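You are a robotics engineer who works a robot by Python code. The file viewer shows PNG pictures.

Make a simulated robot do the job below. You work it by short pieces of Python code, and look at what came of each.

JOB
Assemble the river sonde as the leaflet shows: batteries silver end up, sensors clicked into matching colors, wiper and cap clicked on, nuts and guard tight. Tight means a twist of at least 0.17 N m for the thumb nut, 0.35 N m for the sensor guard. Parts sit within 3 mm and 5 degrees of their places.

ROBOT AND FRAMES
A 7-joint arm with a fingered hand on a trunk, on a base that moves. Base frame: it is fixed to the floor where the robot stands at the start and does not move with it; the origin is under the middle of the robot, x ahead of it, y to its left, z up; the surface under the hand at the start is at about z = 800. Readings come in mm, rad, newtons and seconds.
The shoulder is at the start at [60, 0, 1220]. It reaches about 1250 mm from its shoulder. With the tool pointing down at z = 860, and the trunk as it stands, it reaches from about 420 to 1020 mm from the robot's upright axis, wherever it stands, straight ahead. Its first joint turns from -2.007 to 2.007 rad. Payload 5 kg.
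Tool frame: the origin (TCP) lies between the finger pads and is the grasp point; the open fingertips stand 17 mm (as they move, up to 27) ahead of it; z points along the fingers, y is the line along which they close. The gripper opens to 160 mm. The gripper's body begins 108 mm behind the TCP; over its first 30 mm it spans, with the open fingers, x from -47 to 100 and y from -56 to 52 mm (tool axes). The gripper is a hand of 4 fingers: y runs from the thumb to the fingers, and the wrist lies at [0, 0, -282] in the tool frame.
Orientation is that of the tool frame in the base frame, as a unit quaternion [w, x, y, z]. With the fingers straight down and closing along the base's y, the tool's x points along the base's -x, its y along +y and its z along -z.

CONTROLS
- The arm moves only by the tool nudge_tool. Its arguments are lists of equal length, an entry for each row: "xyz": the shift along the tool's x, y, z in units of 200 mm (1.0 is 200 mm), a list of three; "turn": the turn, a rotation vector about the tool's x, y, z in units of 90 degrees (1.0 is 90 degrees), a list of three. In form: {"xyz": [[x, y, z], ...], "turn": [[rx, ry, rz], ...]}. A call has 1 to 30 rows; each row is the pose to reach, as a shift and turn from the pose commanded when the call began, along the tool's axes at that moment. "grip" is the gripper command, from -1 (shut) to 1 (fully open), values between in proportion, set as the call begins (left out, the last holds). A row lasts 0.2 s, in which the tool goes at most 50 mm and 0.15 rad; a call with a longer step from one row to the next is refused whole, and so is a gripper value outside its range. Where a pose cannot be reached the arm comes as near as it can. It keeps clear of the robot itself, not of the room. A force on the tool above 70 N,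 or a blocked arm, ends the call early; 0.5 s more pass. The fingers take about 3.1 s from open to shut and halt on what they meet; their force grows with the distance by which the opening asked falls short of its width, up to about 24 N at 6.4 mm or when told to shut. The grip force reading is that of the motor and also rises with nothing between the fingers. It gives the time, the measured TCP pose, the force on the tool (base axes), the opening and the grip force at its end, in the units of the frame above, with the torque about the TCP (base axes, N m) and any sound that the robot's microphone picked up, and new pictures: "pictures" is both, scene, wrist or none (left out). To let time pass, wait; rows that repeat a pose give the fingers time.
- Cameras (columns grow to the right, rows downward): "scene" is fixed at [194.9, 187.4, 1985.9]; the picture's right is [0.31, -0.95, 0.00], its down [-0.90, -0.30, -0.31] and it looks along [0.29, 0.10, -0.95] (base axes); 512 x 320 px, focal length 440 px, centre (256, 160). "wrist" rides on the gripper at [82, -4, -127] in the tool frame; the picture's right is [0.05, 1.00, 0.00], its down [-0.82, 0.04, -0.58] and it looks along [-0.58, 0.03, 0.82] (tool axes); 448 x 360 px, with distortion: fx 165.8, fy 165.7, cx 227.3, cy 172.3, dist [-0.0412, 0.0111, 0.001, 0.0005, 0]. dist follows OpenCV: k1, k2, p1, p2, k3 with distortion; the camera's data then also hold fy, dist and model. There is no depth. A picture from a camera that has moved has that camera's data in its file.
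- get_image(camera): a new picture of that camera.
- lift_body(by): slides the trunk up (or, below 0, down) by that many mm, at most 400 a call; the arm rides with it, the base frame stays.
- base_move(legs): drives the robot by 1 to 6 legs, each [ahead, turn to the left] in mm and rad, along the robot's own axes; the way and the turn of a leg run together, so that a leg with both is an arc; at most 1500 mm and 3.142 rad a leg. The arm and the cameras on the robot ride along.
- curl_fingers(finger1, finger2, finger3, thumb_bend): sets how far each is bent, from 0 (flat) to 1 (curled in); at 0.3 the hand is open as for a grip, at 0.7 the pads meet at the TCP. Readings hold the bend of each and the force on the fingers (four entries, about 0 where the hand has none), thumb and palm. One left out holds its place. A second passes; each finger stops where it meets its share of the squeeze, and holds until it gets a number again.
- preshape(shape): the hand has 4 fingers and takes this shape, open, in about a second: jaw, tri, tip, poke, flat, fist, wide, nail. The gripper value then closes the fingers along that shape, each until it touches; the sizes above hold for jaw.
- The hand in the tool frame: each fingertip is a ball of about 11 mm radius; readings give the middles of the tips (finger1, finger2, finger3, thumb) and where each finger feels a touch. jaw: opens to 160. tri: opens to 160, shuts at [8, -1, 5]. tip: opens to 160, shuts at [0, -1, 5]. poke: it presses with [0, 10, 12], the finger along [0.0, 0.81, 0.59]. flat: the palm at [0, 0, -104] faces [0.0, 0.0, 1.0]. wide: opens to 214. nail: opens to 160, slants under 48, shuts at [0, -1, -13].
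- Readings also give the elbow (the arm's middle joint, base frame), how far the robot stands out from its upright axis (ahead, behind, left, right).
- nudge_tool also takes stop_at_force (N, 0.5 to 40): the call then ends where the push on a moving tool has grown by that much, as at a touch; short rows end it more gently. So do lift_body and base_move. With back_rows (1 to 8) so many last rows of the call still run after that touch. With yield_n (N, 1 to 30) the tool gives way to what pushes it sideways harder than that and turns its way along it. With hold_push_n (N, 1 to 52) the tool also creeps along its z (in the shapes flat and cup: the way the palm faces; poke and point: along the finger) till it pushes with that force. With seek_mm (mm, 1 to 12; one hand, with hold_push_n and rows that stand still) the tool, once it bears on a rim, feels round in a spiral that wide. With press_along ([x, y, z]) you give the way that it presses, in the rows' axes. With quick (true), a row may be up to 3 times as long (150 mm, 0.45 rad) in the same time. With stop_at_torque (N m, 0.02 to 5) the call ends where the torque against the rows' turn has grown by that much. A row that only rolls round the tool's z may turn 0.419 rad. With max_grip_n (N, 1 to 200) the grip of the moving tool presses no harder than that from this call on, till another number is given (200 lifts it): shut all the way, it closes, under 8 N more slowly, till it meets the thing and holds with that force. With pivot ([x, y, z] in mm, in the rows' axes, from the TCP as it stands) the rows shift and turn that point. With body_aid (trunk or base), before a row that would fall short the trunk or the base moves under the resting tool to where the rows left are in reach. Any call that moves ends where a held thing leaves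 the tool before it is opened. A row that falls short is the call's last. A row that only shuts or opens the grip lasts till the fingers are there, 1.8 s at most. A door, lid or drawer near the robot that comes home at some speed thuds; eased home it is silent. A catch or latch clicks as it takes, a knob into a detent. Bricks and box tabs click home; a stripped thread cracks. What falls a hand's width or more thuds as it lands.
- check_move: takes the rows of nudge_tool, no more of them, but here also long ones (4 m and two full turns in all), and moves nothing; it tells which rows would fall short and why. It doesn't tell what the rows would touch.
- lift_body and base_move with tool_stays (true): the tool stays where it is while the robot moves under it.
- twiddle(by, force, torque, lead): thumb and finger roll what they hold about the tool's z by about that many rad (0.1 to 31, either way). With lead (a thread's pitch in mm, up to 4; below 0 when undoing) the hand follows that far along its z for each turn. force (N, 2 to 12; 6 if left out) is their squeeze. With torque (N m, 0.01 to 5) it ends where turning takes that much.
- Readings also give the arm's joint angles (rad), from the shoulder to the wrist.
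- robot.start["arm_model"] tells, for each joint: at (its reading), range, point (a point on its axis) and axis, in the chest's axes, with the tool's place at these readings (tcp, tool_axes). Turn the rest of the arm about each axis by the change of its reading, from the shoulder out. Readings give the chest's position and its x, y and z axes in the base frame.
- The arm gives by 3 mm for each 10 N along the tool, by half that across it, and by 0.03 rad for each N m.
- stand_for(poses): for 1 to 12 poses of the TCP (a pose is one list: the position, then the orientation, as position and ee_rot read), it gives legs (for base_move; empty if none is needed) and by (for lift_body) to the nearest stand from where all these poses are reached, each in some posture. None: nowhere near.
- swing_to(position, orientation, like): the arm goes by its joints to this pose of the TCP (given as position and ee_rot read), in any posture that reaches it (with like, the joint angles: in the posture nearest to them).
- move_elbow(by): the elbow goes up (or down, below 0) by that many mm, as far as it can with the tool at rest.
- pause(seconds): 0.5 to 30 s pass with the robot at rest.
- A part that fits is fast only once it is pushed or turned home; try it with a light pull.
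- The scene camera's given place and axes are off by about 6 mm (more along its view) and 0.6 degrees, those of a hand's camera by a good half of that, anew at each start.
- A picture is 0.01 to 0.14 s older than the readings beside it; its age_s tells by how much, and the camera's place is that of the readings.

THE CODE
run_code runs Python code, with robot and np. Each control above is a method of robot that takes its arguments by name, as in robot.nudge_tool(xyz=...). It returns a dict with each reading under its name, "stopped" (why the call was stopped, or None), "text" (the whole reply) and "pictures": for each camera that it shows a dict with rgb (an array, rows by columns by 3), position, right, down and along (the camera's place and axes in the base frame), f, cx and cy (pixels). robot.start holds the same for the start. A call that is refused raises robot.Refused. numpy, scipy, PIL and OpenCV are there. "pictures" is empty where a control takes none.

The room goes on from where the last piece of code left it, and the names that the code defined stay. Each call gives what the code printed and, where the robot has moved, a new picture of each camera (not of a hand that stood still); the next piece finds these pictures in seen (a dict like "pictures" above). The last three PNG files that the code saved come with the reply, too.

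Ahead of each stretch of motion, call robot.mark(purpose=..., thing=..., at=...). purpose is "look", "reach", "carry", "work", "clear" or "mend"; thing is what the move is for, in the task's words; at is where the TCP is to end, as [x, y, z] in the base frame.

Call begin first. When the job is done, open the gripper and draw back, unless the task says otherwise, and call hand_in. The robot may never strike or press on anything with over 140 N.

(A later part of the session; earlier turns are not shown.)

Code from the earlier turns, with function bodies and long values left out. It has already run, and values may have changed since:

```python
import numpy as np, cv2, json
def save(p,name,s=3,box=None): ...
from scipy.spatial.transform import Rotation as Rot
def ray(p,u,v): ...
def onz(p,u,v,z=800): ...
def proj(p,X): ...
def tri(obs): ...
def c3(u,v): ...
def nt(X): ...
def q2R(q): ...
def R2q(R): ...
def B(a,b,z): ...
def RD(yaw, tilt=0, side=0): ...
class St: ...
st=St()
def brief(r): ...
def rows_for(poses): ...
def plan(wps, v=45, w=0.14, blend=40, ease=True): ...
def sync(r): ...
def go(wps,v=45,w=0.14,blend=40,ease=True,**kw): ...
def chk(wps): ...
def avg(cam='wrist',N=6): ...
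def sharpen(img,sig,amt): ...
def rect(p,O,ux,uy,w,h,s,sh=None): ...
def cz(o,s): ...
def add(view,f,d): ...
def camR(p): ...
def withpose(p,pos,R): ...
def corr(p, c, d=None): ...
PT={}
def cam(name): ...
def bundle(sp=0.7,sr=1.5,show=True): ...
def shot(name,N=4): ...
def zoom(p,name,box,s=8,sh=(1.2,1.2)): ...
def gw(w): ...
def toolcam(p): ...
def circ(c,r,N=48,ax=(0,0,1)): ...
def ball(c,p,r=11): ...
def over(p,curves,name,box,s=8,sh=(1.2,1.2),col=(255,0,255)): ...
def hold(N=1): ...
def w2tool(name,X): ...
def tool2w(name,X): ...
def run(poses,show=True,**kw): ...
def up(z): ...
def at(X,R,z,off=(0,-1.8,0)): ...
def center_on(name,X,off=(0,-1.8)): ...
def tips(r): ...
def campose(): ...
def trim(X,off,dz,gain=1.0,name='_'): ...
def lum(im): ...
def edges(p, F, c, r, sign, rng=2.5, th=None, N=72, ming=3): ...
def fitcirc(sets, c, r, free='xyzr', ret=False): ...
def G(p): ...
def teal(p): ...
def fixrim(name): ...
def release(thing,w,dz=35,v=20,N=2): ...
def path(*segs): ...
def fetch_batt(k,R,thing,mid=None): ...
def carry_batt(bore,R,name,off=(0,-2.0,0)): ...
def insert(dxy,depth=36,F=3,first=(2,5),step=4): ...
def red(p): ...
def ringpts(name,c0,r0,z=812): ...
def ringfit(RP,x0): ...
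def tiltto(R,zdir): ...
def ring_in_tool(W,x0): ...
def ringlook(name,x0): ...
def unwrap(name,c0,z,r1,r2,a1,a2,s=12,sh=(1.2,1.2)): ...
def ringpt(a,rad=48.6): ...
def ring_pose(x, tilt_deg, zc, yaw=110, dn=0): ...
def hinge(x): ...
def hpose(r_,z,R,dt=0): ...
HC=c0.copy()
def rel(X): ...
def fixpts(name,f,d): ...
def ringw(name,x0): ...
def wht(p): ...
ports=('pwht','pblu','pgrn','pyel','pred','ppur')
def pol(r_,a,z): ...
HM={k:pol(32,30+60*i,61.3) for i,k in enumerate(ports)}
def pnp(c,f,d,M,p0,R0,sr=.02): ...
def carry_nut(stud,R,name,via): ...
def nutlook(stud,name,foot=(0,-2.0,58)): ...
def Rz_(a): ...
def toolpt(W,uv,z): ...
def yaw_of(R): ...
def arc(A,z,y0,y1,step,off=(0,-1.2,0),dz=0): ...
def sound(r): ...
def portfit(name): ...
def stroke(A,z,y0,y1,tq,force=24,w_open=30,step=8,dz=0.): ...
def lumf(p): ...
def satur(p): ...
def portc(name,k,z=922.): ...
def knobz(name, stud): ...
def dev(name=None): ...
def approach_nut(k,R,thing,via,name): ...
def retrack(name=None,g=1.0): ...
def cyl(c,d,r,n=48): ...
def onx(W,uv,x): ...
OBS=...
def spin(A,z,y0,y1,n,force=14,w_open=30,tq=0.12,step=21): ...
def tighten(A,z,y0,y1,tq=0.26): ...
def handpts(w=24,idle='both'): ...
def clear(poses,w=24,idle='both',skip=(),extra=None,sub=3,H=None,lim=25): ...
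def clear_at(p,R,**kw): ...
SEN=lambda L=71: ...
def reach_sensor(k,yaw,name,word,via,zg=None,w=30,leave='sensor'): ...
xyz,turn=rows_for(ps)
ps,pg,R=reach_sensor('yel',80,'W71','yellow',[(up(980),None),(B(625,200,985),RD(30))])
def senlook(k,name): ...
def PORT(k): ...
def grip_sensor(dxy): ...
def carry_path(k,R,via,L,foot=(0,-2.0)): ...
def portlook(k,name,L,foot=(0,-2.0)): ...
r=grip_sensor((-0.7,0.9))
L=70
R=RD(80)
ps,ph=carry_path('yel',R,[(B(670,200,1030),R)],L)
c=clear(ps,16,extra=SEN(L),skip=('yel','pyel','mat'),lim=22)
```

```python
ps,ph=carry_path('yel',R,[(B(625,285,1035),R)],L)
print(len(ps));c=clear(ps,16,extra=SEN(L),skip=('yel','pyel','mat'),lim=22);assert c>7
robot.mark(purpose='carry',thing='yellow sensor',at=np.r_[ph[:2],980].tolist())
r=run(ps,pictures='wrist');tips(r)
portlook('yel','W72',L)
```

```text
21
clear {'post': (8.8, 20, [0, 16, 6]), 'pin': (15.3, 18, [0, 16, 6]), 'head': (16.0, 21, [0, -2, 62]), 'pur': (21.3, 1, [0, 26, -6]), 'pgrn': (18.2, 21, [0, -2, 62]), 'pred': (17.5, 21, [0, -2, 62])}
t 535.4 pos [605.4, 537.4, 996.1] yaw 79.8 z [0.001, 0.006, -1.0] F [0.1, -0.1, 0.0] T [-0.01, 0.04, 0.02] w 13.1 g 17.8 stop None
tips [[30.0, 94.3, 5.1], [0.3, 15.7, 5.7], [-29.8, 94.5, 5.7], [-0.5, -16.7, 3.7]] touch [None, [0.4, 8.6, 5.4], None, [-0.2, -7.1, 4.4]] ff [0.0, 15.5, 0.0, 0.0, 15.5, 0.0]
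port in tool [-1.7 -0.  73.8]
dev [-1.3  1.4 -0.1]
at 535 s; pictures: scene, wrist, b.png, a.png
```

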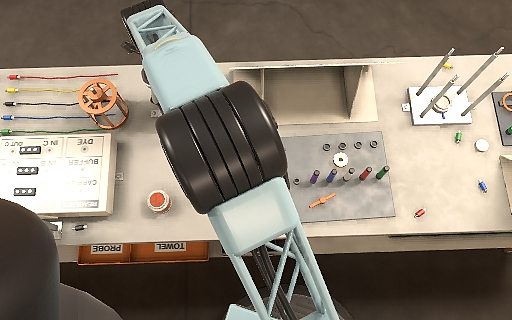

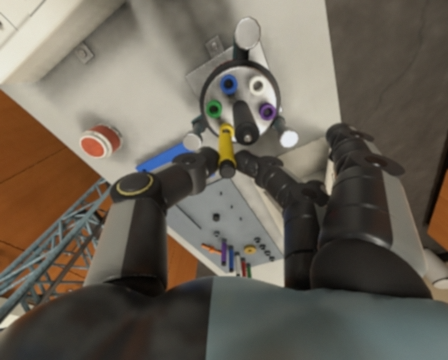

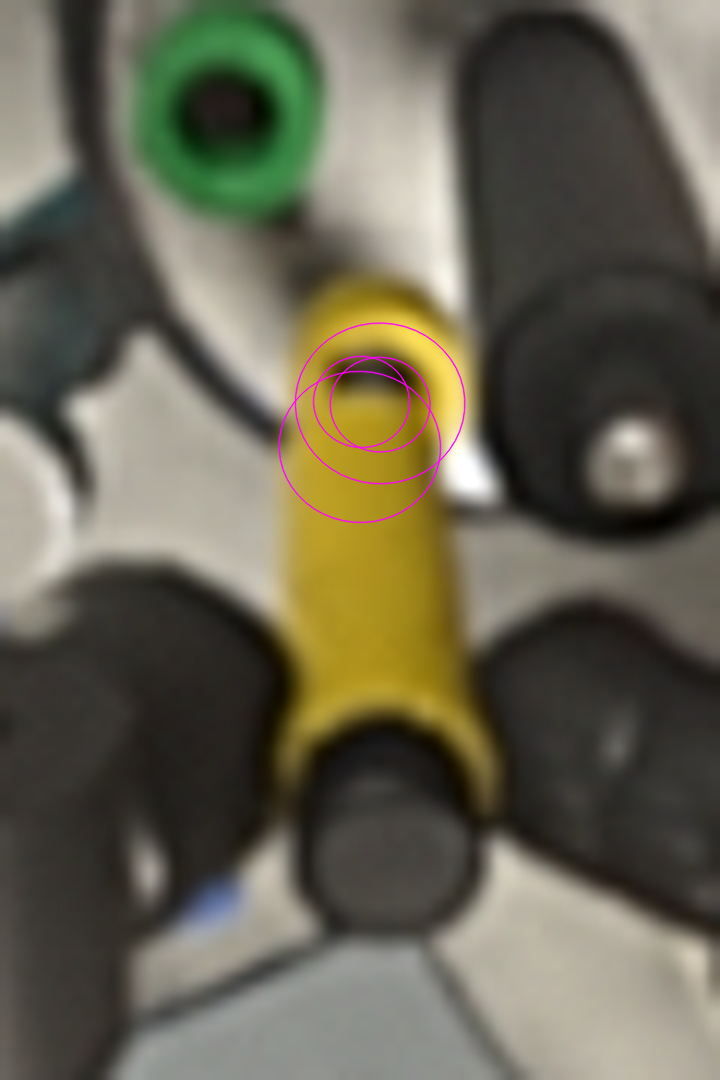

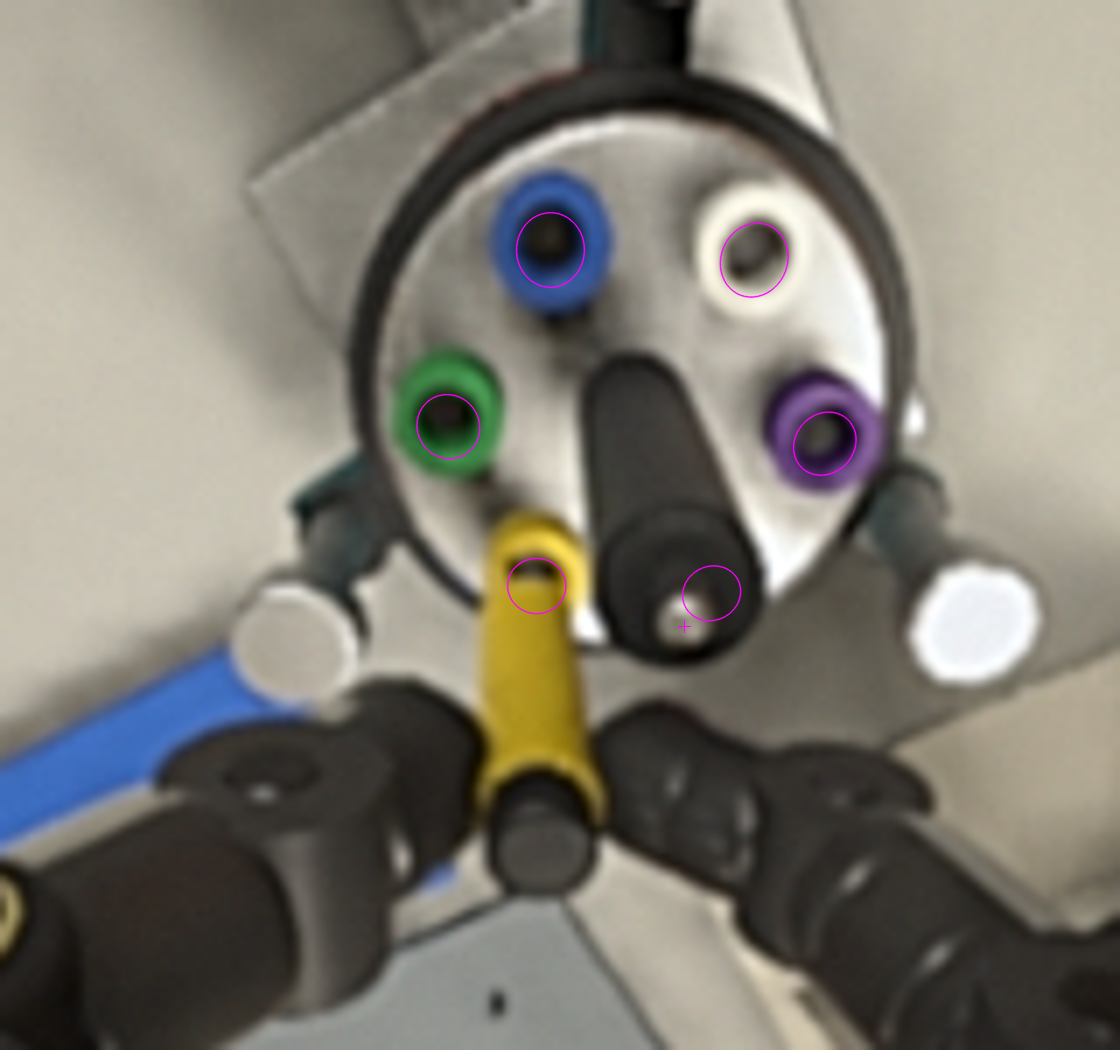

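```python
def alignR(d):
    d=np.array(d,float);d/=np.linalg.norm(d);ax=np.cross(d,[0,0,1]);s=np.linalg.norm(ax)
    return Rot.from_rotvec(ax/s*np.arcsin(s)) if s>1e-9 else Rot.identity()
def plug(foot,d,port,depth=14,F=4,gap=2.0,step=2.5,name=None):
    # foot, d, port in the tool frame as it stands
    foot=np.array(foot,float);port=np.array(port,float)
    P=st.p+st.R.apply(port);R=st.R*alignR(d)
    pose=lambda h:(P+[0,0,h]-R.apply(foot),R)
    hs=[gap+1,gap,0.5]+list(-np.arange(1.5,depth+.1,step))
    r=run([pose(h) for h in hs],stop_at_force=F,pictures='wrist');tips(r);print(sound(r),'depth by command %.1f'%(pose(0)[0][2]-st.p[2]));return r
r=plug((-1.9,-2.3,70),(-0.005,-0.04,1),(-0.5,-0.2,73.8))
portlook('yel','W73',L)
```

```text
t 537.6 pos [605.7, 537.2, 977.7] yaw 79.7 z [0.041, 0.001, -0.999] F [-0.2, -0.2, 0.0] T [0.0, 0.01, -0.02] w 13.2 g 17.8 stop None
tips [[30.0, 94.3, 5.1], [0.3, 15.7, 5.7], [-29.8, 94.5, 5.7], [-0.5, -16.7, 3.7]] touch [None, [0.3, 9.3, 5.2], None, [0.1, -7.5, 4.0]] ff [0.1, 15.5, 0.1, 0.1, 15.8, 0.0]
[] depth by command 14.0
port in tool [ 0.1 -3.8 55.6]
dev [ 0.2 -1.1 -0.5]
at 538 s; pictures: scene, wrist, b.png, a.png
```

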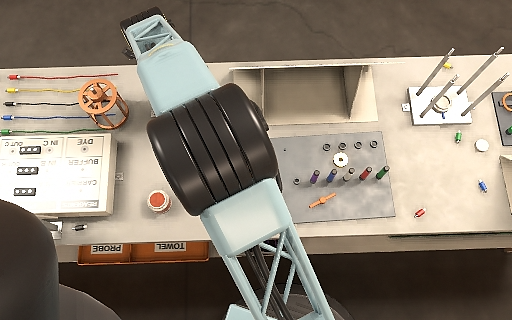

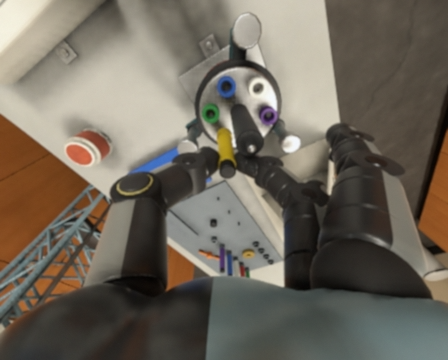

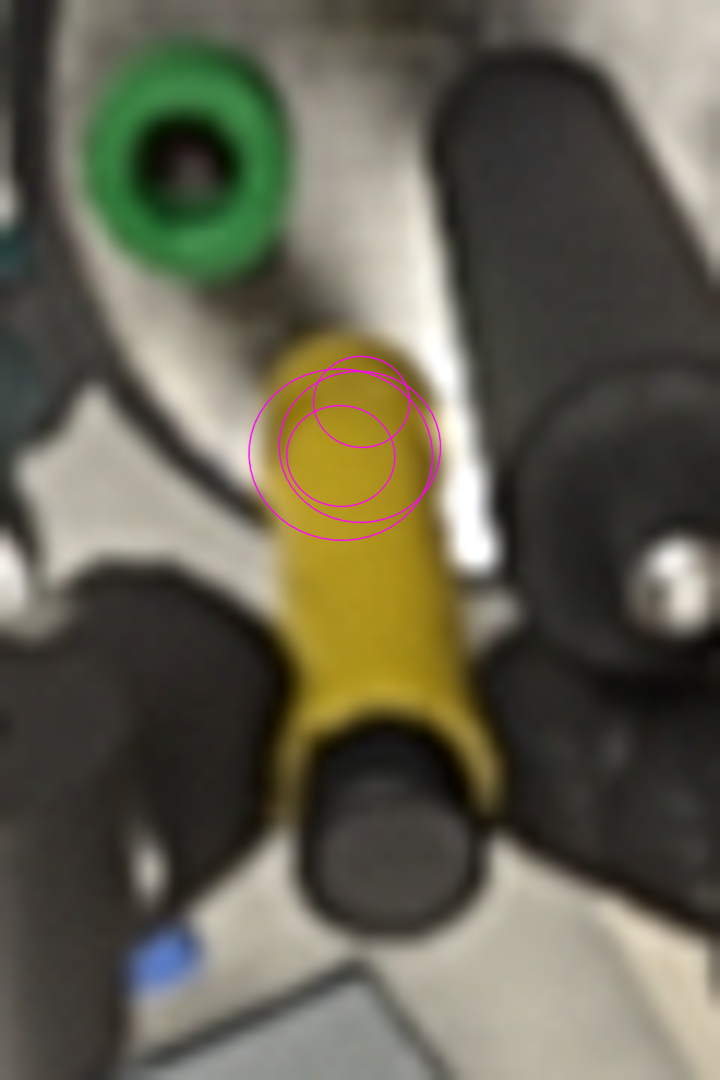

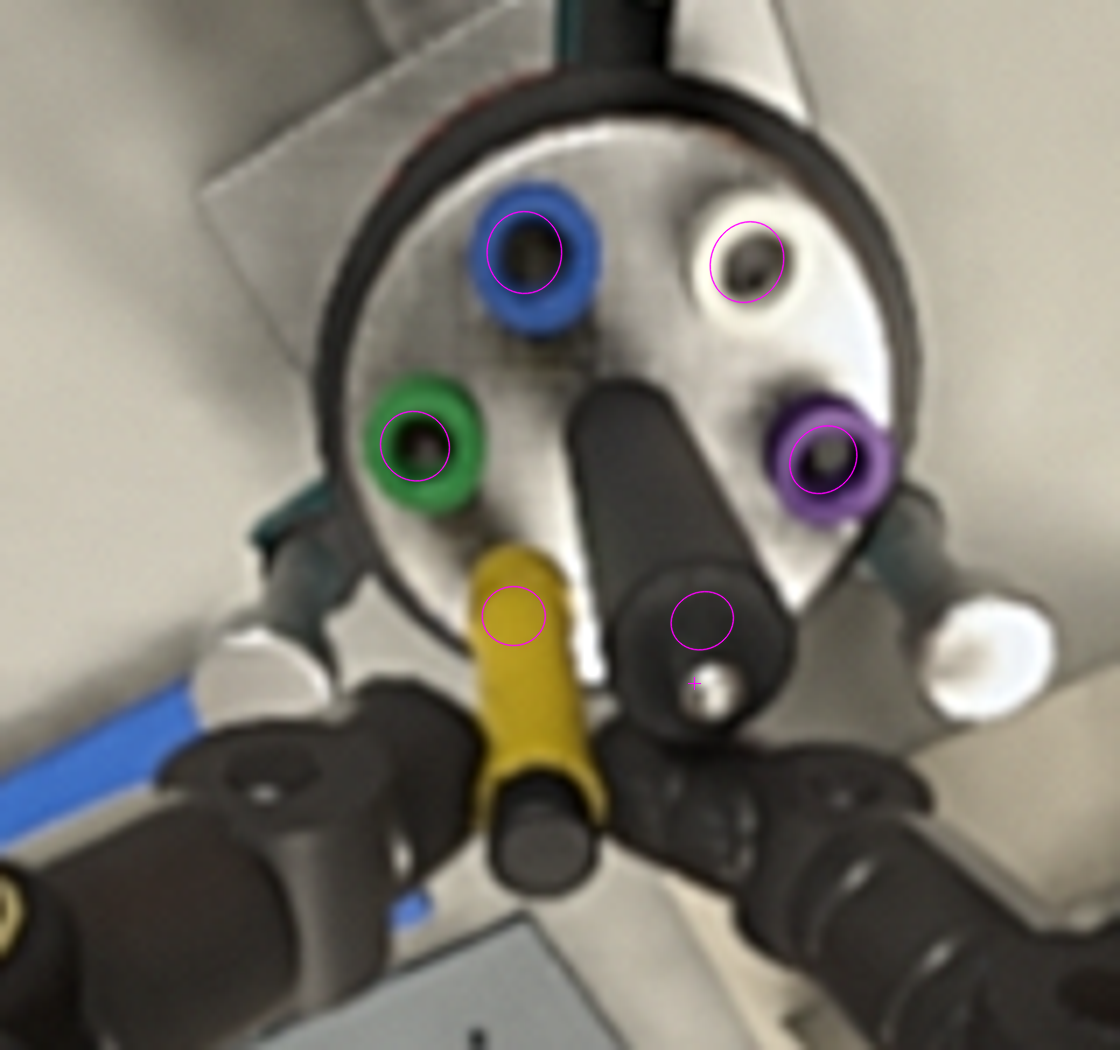

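```python
robot.mark(purpose='work',thing='yellow sensor',at=up(973).tolist())
r=run([(st.p-[0,0,z],st.R) for z in np.arange(1.5,12.1,1.5)],stop_at_force=12,max_grip_n=200,grip=-1,pictures='wrist');tips(r);print(sound(r));print(r['text'][-300:])
portlook('yel','W74',L)
```

```text
t 539.5 pos [605.0, 538.7, 976.9] yaw 79.8 z [0.041, 0.001, -0.999] F [-4.2, -0.3, 3.1] T [0.0, 0.01, 0.01] w 12.8 g 23.4 stop stopped in row 6: the force on the tool changed by as much as was asked; the commanded pose now lies on the row's line, as far along as the tool got
tips [[30.0, 94.3, 5.1], [0.3, 15.7, 5.7], [-29.8, 94.5, 5.7], [0.5, -15.9, 2.7]] touch [None, [0.3, 8.1, 5.4], None, [0.2, -6.8, 4.0]] ff [0.0, 20.9, 0.1, 0.0, 24.2, 0.0]
['heard: snap']
.6, 0.2, 1222.1]
chest axes: [[1.0, 0.0027, 0.0002], [-0.0027, 1.0, -0.0002], [-0.0002, 0.0002, 1.0]]
heard: snap
stops so far: 1, the hardest at 112 N
stopped in row 6: the force on the tool changed by as much as was asked; the commanded pose now lies on the row's line, as far along as the tool got
port in tool [-1.3 -3.  54.4]
dev [-0.5  0.3 -0.3]
at 539 s; pictures: scene, wrist, b.png, a.png
```

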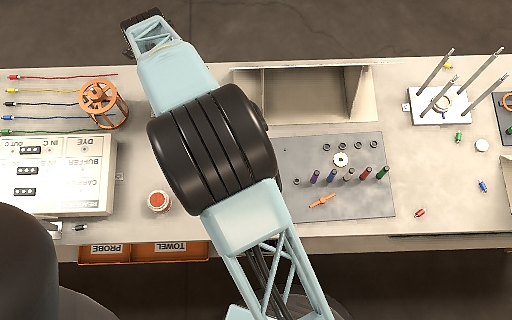

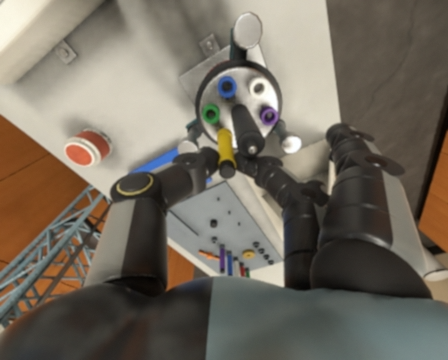

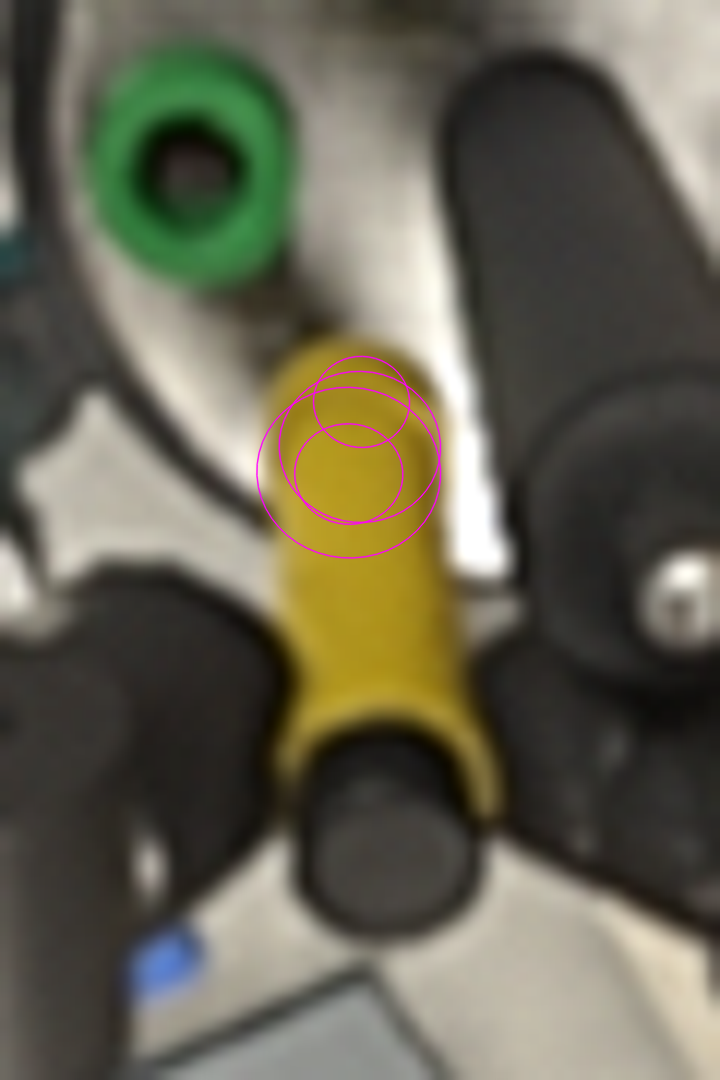

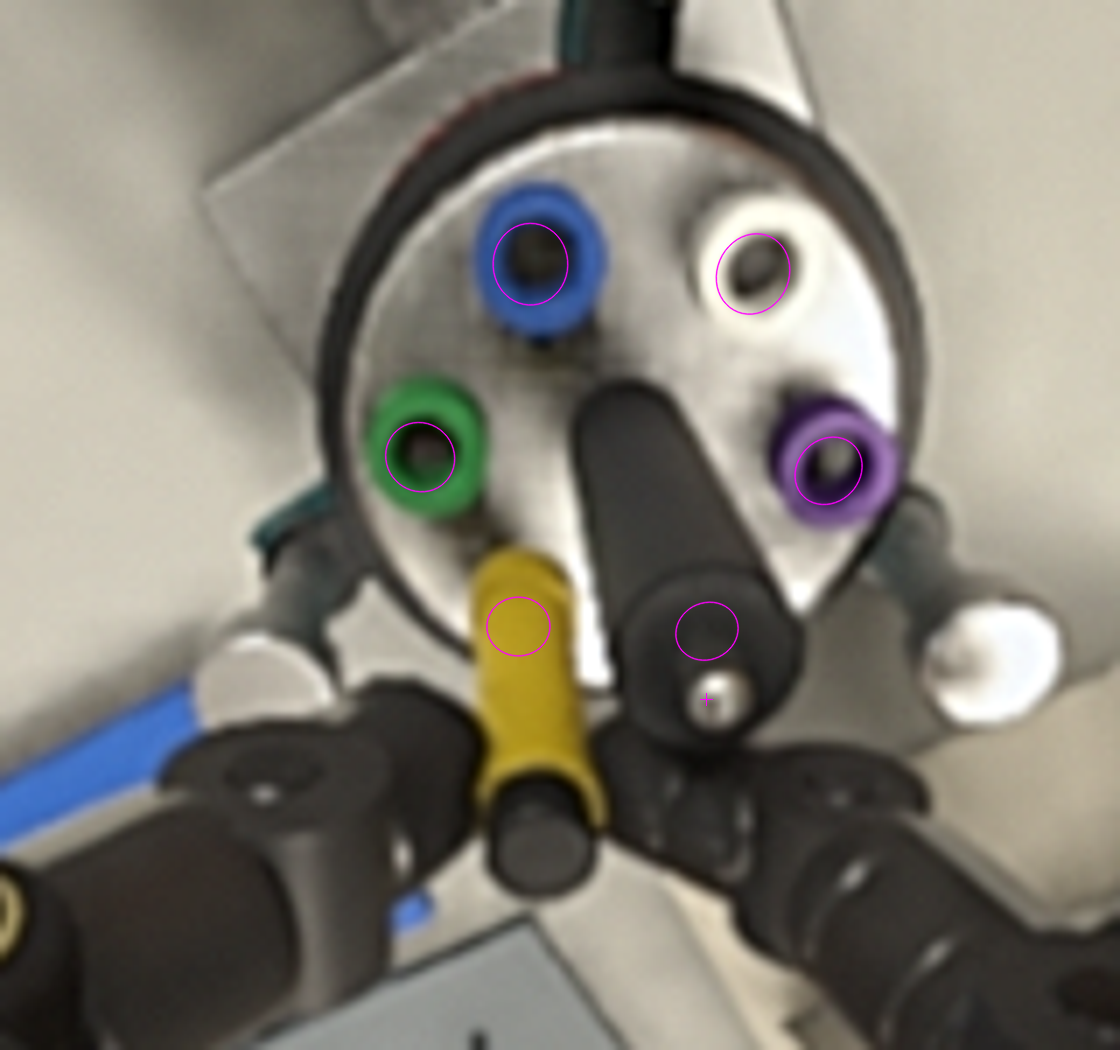

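```python
def pull(dz=3.2,F=9):
    p=st.p.copy();r=run([(p+[0,0,dz*.5],st.R),(p+[0,0,dz],st.R)],stop_at_force=F,show=False)
    print('pull: F',r['ft_force'],'z',r['position'][2],r['stopped'],sound(r));return r
r=pull()
```

```text
pull: F [-2.7, -1.4, -5.8] z 977.6 None []
at 540 s; pictures: scene, wrist
```

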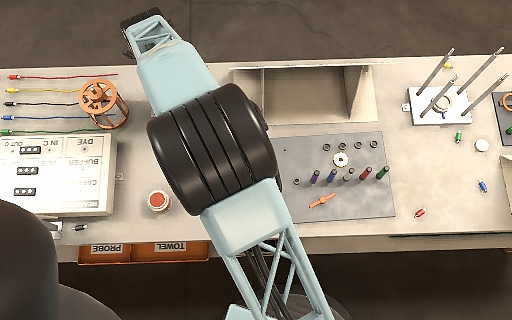

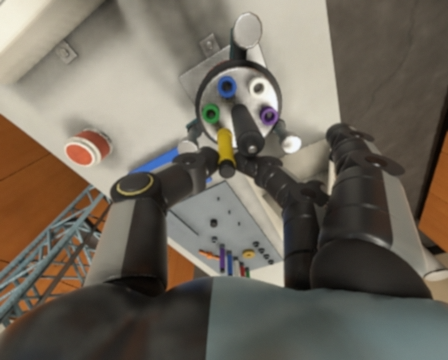

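```python
def installed(k): OBS[k]=(PORT(k)[:2],8,989);OBS.pop('p'+k,None)
def next_sensor(prev,k,yaw,via,name,word,pword,w=29,zg=None,cmin=4):
    installed(prev)
    ps,pg,R=reach_sensor(k,yaw,name,word,via,zg)
    print(len(ps));c=clear(ps,w,skip=(prev,k),lim=20)
    c2=clear(ps[3:],w,skip=(k,),lim=20) if False else 9
    assert c>cmin
    robot.mark(purpose='clear',thing=pword+' sensor',at=up(1030).tolist())
    run(ps[:3],grip=gw(w),show=False)
    robot.mark(purpose='reach',thing=word+' sensor',at=pg.tolist())
    r=run(ps[3:],pictures='wrist');tips(r);senlook(k,name)
next_sensor('yel','red',140,[(up(1035),None),(B(630,255,1035),RD(115))],'W75','red','yellow')
```

```text
24
clear {'post': (8.9, 2, [0, 22, 6]), 'pin': (15.4, 2, [0, 22, 6]), 'rib1': (9.5, 13, [-30, 124, -14])}
t 547.7 pos [596.1, 7.2, 877.9] yaw 139.8 z [-0.004, -0.001, -1.0] F [1.4, 0.5, 0.5] T [0.0, 0.0, 0.01] w 30.1 g 0.1 stop None
tips [[30.2, 123.0, -14.0], [-0.1, 25.5, 6.5], [-29.5, 124.8, -14.8], [-0.1, -26.9, 4.0]] touch None ff [0.0, 0.0, 0.1, 0.0, 0.1, 0.0]
top in tool [ -1.   -1.2 -11.8]
dev [-0.1  0.5 -1.8]
at 548 s; pictures: scene, wrist, b.png
```

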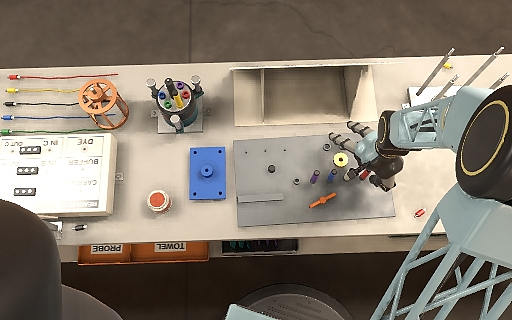

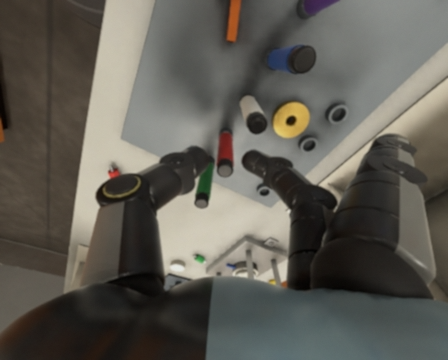

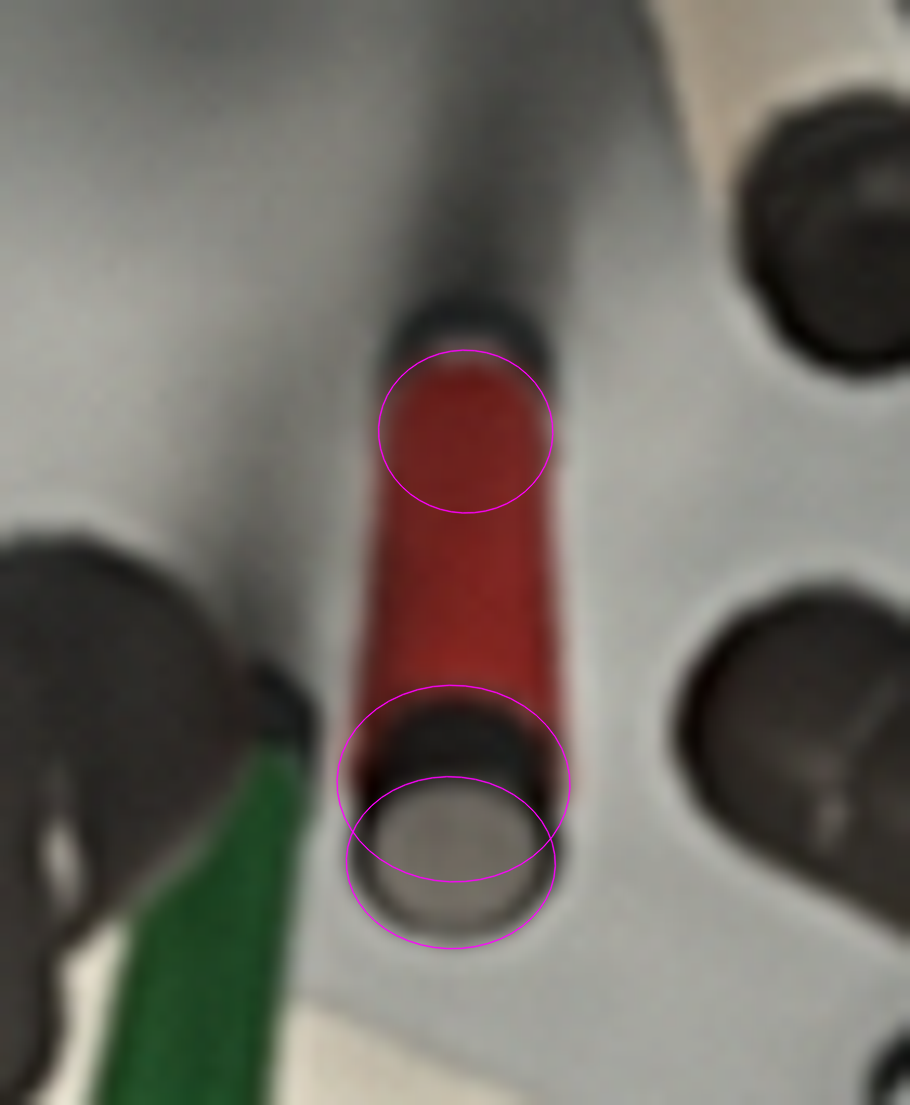

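```python
def grip_sensor(dxy):
    p=st.p+st.R.apply([dxy[0],dxy[1],0])
    r=run([(p,st.R)],grip=-1,max_grip_n=200,show=False)
    if r['finger forces'][1]<5: r=run(hold(1),grip=-1,show=False)
    brief(r);tips(r);assert 10<r['gripper_width']<18;return r
def carry_sensor(k,word,yaw,via,name,L=70,foot=(-0.5,-2.3),cmin=5,tilt=0.04):
    R=RD(yaw)*alignR((0,-tilt,1))
    ph=PORT(k)+[0,0,4]-R.apply([foot[0],foot[1],L])
    ps=path(([(st.p+[0,0,16],None)],dict(v=9,ease=False)),([(up(990),None)]+[(p,R if Rv is None else Rv) for p,Rv in via]+[(ph+[0,0,42],R),(ph+[0,0,10],R)],dict(v=38,blend=25)),([(ph,R)],dict(v=4,ease=False)))
    print(len(ps));c=clear(ps,16,extra=SEN(L),skip=(k,'p'+k,'mat'),lim=16);assert c>cmin
    robot.mark(purpose='carry',thing=word+' sensor',at=(ph-[0,0,19]).tolist())
    r=run(ps,pictures='wrist');tips(r)
    portlook(k,name,L,foot)
r=grip_sensor((0,0))
carry_sensor('red','red',140,[(B(600,150,1040),None),(B(715,235,1045),None)],'W76')
```

```text
t 549.4 pos [595.0, 9.8, 877.5] yaw 139.8 z [-0.004, 0.001, -1.0] F [0.3, 0.7, 0.2] T [0.06, -0.04, -0.01] w 12.6 g 23.8 stop None
tips [[30.1, 110.1, -3.6], [-0.9, 14.2, 5.4], [-29.5, 112.3, -3.8], [-0.2, -17.9, 2.3]] touch [None, [0.9, 7.3, 5.2], None, [-0.1, -8.4, 2.7]] ff [0.1, 22.6, 0.1, 0.1, 21.8, 0.1]
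25
clear {'post': (8.2, 25, [0, 19, 3]), 'pin': (14.6, 23, [0, 19, 3]), 'yel': (7.3, 25, [0, -21, 4])}
t 554.7 pos [634.9, 533.5, 993.8] yaw 140.1 z [0.024, 0.03, -0.999] F [-0.1, -0.3, -0.9] T [0.0, 0.02, 0.0] w 12.0 g 23.8 stop None
tips [[29.6, 107.4, -1.8], [-0.9, 14.2, 5.4], [-30.0, 98.8, 4.2], [-0.2, -17.9, 2.3]] touch [None, [0.5, 7.1, 4.8], None, [-0.3, -9.3, 3.5]] ff [0.0, 21.8, 0.1, 0.1, 21.7, 0.0]
port in tool [-1.7 -3.6 72.5]
dev [ 0.1  1.9 -1.7]
at 555 s; pictures: scene, wrist, b.png, a.png
```

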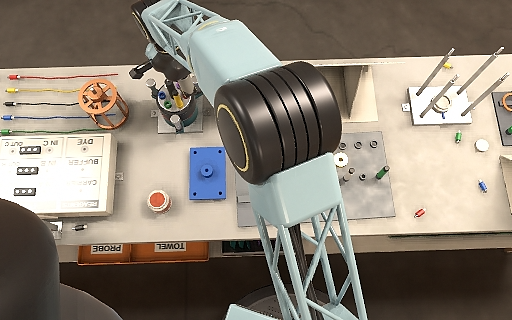

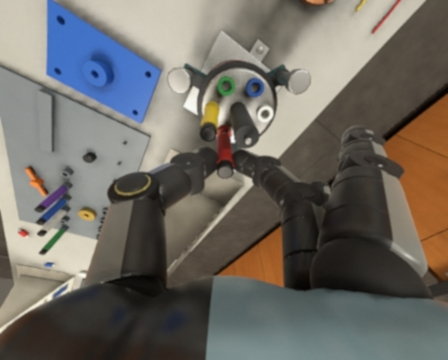

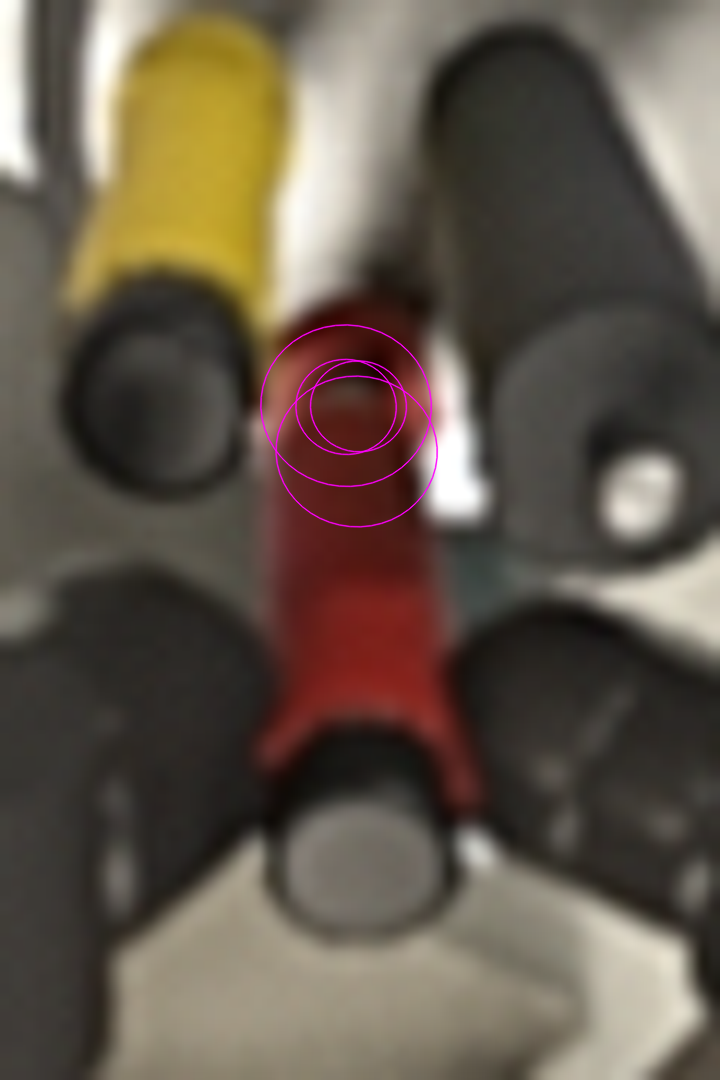

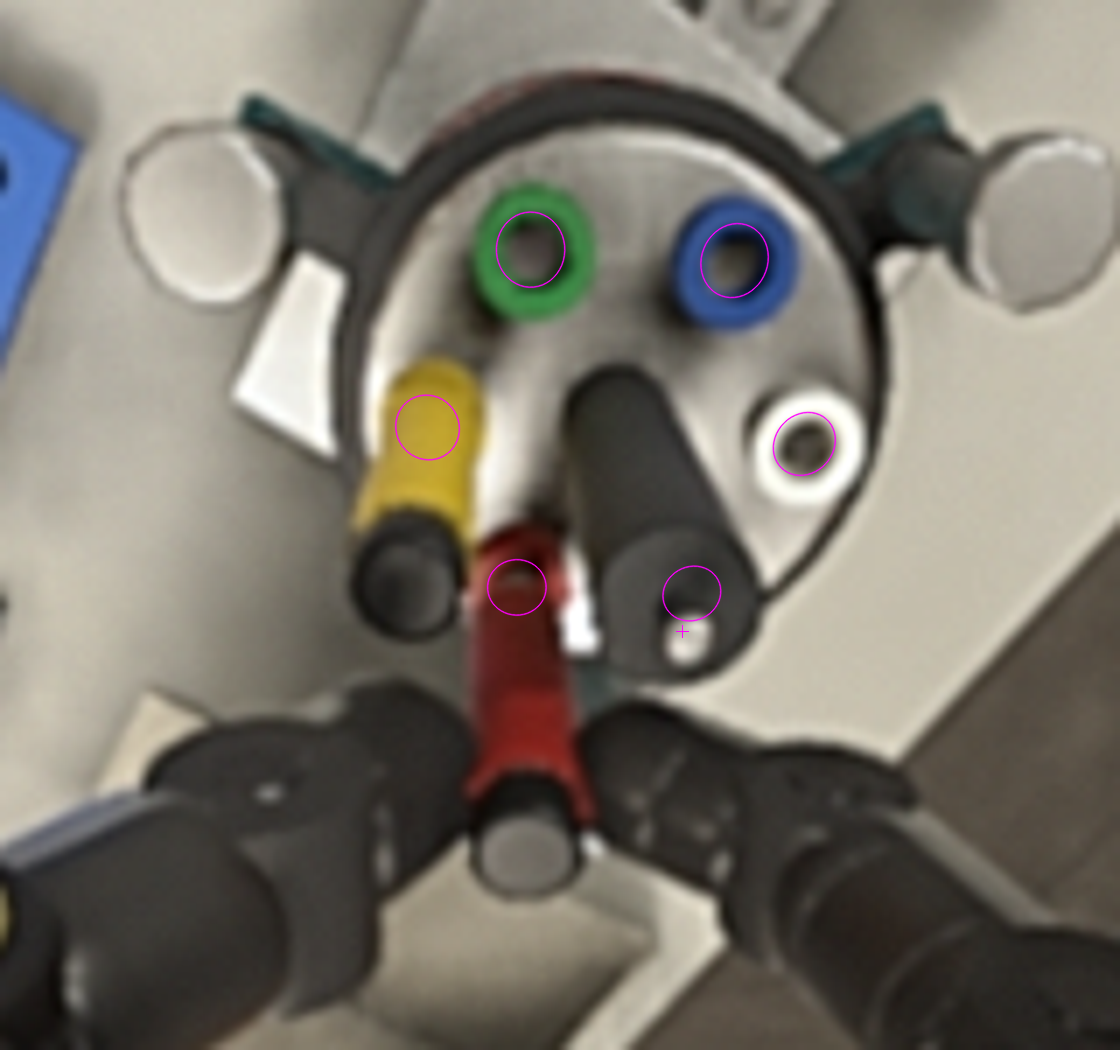

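```python
def plug2(word,yaw,foot,d,port,F=12,depth=23):
    foot=np.array(foot,float);port=np.array(port,float)
    P=st.p+st.R.apply(port);R=RD(yaw)*alignR(d)
    pose=lambda h:(P+[0,0,h]-R.apply(foot),R)
    hs=[2,0,-3,-6.5,-10,-13]+list(-np.arange(14.5,depth+.1,1.5))
    robot.mark(purpose='work',thing=word+' sensor',at=pose(-15)[0].tolist())
    r=run([pose(h) for h in hs],stop_at_force=F);tips(r);s=sound(r);print(s,'depth by command %.1f'%(pose(0)[0][2]-st.p[2]))
    if any('snap' in x for x in s):
        r=pull(float(np.clip(0.32*(r['ft_force'][2]+6),2,5)));return True
    return False
ok=plug2('red',140,(-1.5,-3.3,70),(-0.003,-0.03,1),(-1.8,-3.2,72.5));print(ok)
```

```text
t 557.8 pos [636.8, 532.7, 977.4] yaw 139.7 z [0.017, 0.03, -0.999] F [0.5, 1.1, 2.7] T [0.02, -0.01, 0.0] w 11.9 g 24.0 stop stopped in row 12: the force on the tool changed by as much as was asked; the commanded pose now lies on the row's line, as far along as the tool got
tips [[29.6, 107.4, -1.8], [-0.9, 14.2, 5.4], [-29.3, 97.0, 3.6], [-0.2, -17.9, 2.3]] touch [None, [0.1, 6.4, 4.4], None, [0.3, -8.2, 3.2]] ff [0.1, 23.7, 0.1, 0.0, 23.3, 0.0]
['heard: snap'] depth by command 16.1
pull: F [4.7, 4.4, -2.8] z 977.8 None []
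True
at 559 s; pictures: scene, wrist
```

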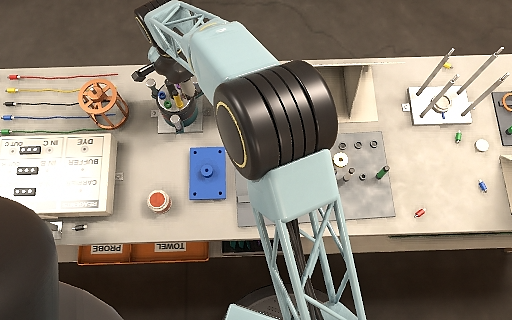

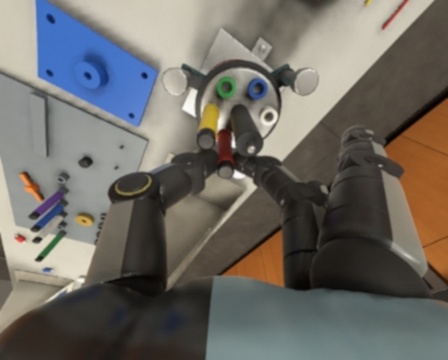

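```python
next_sensor('red','pur',155,[(up(1040),None),(B(640,215,1040),RD(150))],'W77','purple','red',w=27,cmin=2)
```

```text
19
clear {'post': (9.4, 1, [0, 22, 6]), 'pin': (15.8, 3, [0, 22, 6]), 'yel': (8.9, 2, [0, -26, 4]), 'blu': (11.7, 19, [0, -35, -13])}
t 565.3 pos [543.9, 135.2, 878.3] yaw 154.9 z [-0.005, 0.003, -1.0] F [0.6, 0.4, 0.5] T [0.0, -0.02, 0.04] w 28.0 g 0.1 stop None
tips [[30.0, 124.9, -14.6], [-0.1, 23.7, 6.0], [-30.5, 123.7, -13.8], [0.0, -25.9, 3.9]] touch None ff [0.0, 0.0, 0.0, 0.1, 0.0, 0.0]
top in tool [  0.4   0.1 -11.1]
dev [-0.1 -0.8 -1. ]
at 565 s; pictures: scene, wrist, b.png
```

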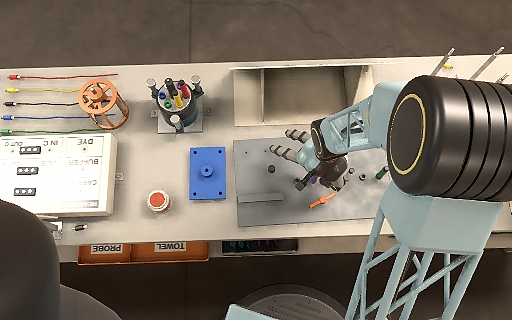

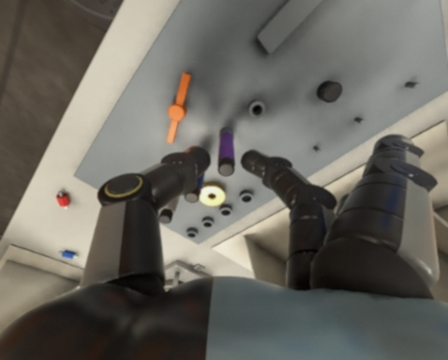

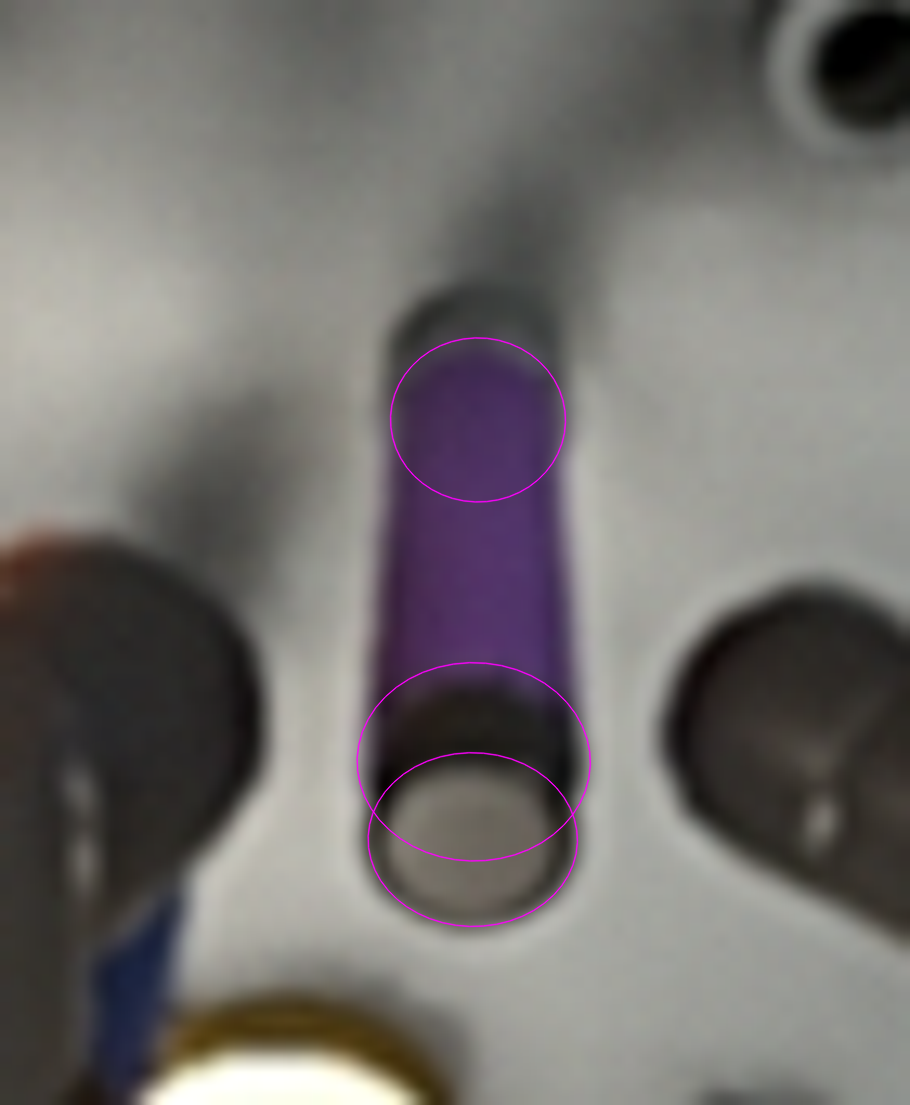

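```python
r=grip_sensor((0.3,0.7))
P_=nt(PORT('pur'))
carry_sensor('pur','purple',200,[(B(690,215,1088),RD(185)),(B(P_[0],P_[1],1088),None)],'W78',tilt=0.035)
```

```text
t 566.8 pos [544.8, 135.0, 878.5] yaw 154.8 z [-0.005, 0.003, -1.0] F [0.4, -0.3, 0.0] T [0.01, -0.04, 0.01] w 13.9 g 23.5 stop None
tips [[30.5, 114.0, -7.8], [0.1, 14.5, 4.6], [-30.0, 113.9, -6.4], [-0.6, -17.7, 3.5]] touch [None, [1.0, 6.6, 5.3], None, [-0.4, -9.3, 2.4]] ff [0.0, 20.5, 0.0, 0.0, 20.0, 0.0]
23
clear {'post': (8.2, 23, [0, 19, 3]), 'pin': (14.7, 23, [0, 19, 3]), 'blu': (12.5, 1, [0, -30, -13]), 'red': (7.2, 23, [0, -21, 4])}
t 571.9 pos [657.1, 556.4, 995.4] yaw -160.3 z [-0.016, 0.032, -0.999] F [-0.1, -0.3, -0.4] T [-0.01, -0.02, 0.02] w 13.8 g 24.0 stop None
tips [[30.4, 98.6, 3.7], [0.1, 14.5, 4.6], [-30.4, 94.8, 3.7], [-0.6, -17.7, 3.5]] touch [None, [0.9, 6.8, 4.4], None, [0.0, -9.4, 3.0]] ff [0.0, 20.0, 0.1, 0.0, 20.1, 0.1]
port in tool [-2.3 -2.1 73.4]
dev [-0.4 -0.2 -0.6]
at 572 s; pictures: scene, wrist, b.png, a.png
```

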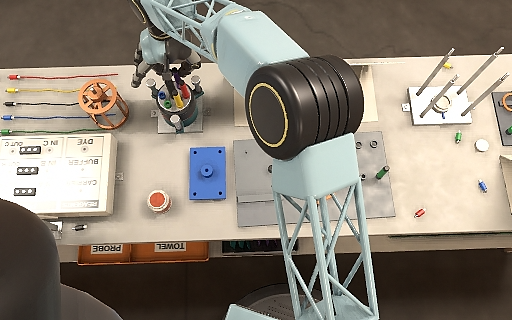

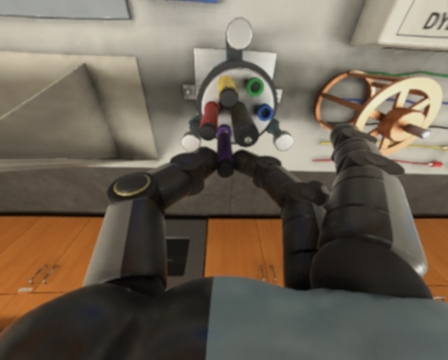

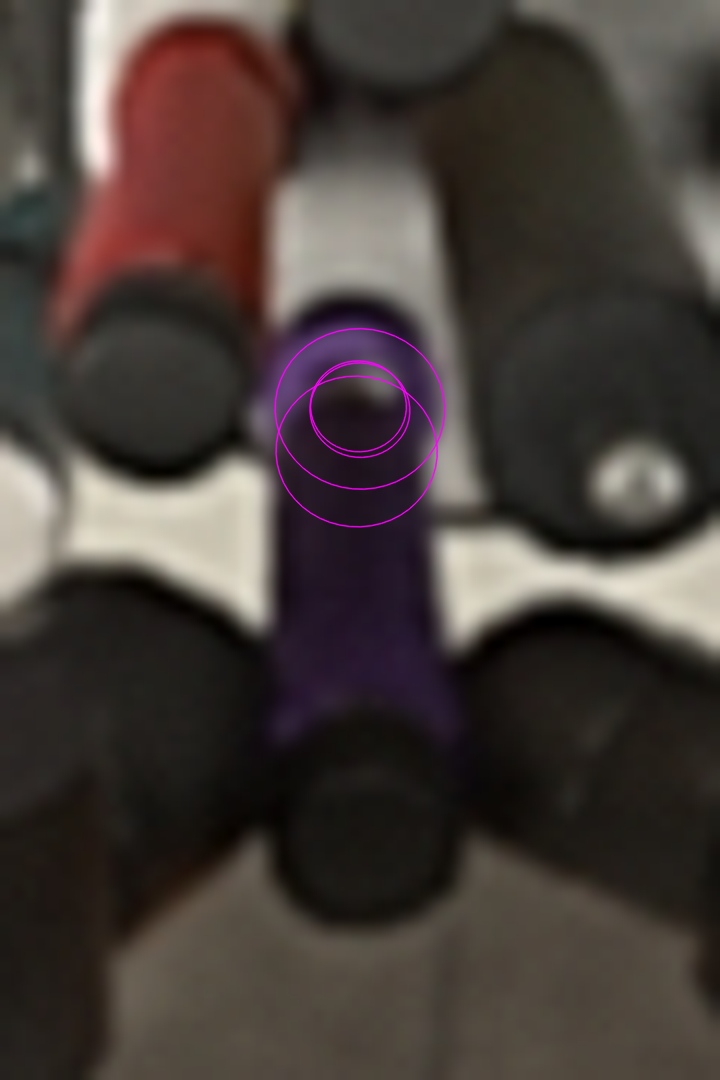

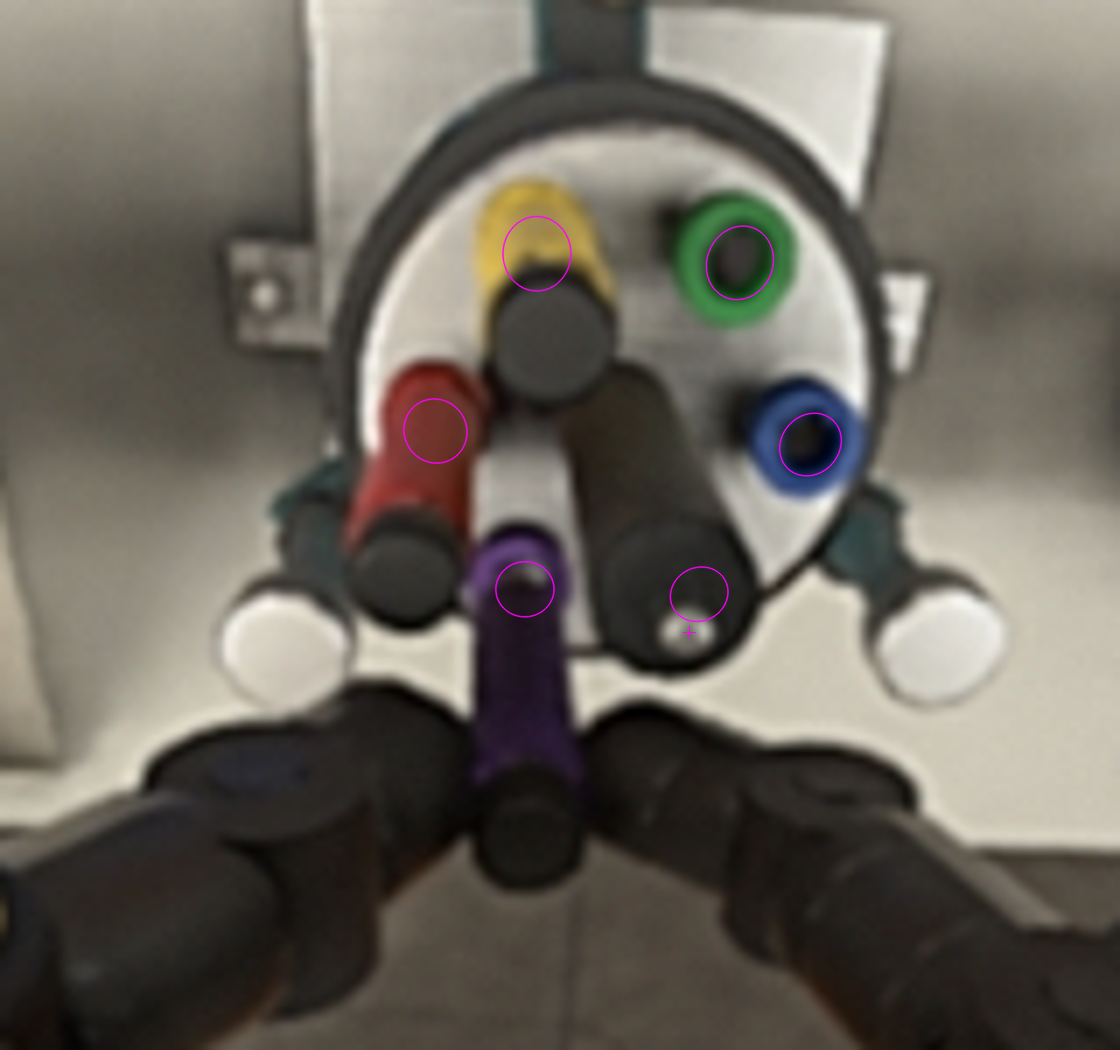

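```python
ok=plug2('purple',200,(-1.3,-3.1,70),(-0.012,-0.033,1),(-1.8,-2.7,73.4));print(ok)
```

```text
t 574.9 pos [657.7, 556.9, 976.7] yaw -160.4 z [-0.023, 0.028, -0.999] F [-0.1, 0.2, 2.0] T [0.05, 0.01, 0.01] w 14.4 g 24.2 stop stopped in row 12: the force on the tool changed by as much as was asked; the commanded pose now lies on the row's line, as far along as the tool got
tips [[30.4, 98.6, 3.7], [0.1, 14.5, 4.6], [-30.4, 94.8, 3.7], [-0.6, -17.7, 3.5]] touch [None, [1.1, 6.8, 5.2], None, [-0.8, -8.9, 3.6]] ff [0.1, 22.5, 0.0, 0.0, 23.0, 0.0]
['heard: snap'] depth by command 16.0
pull: F [3.4, 1.9, -3.4] z 977.0 None []
True
at 576 s; pictures: scene, wrist
```

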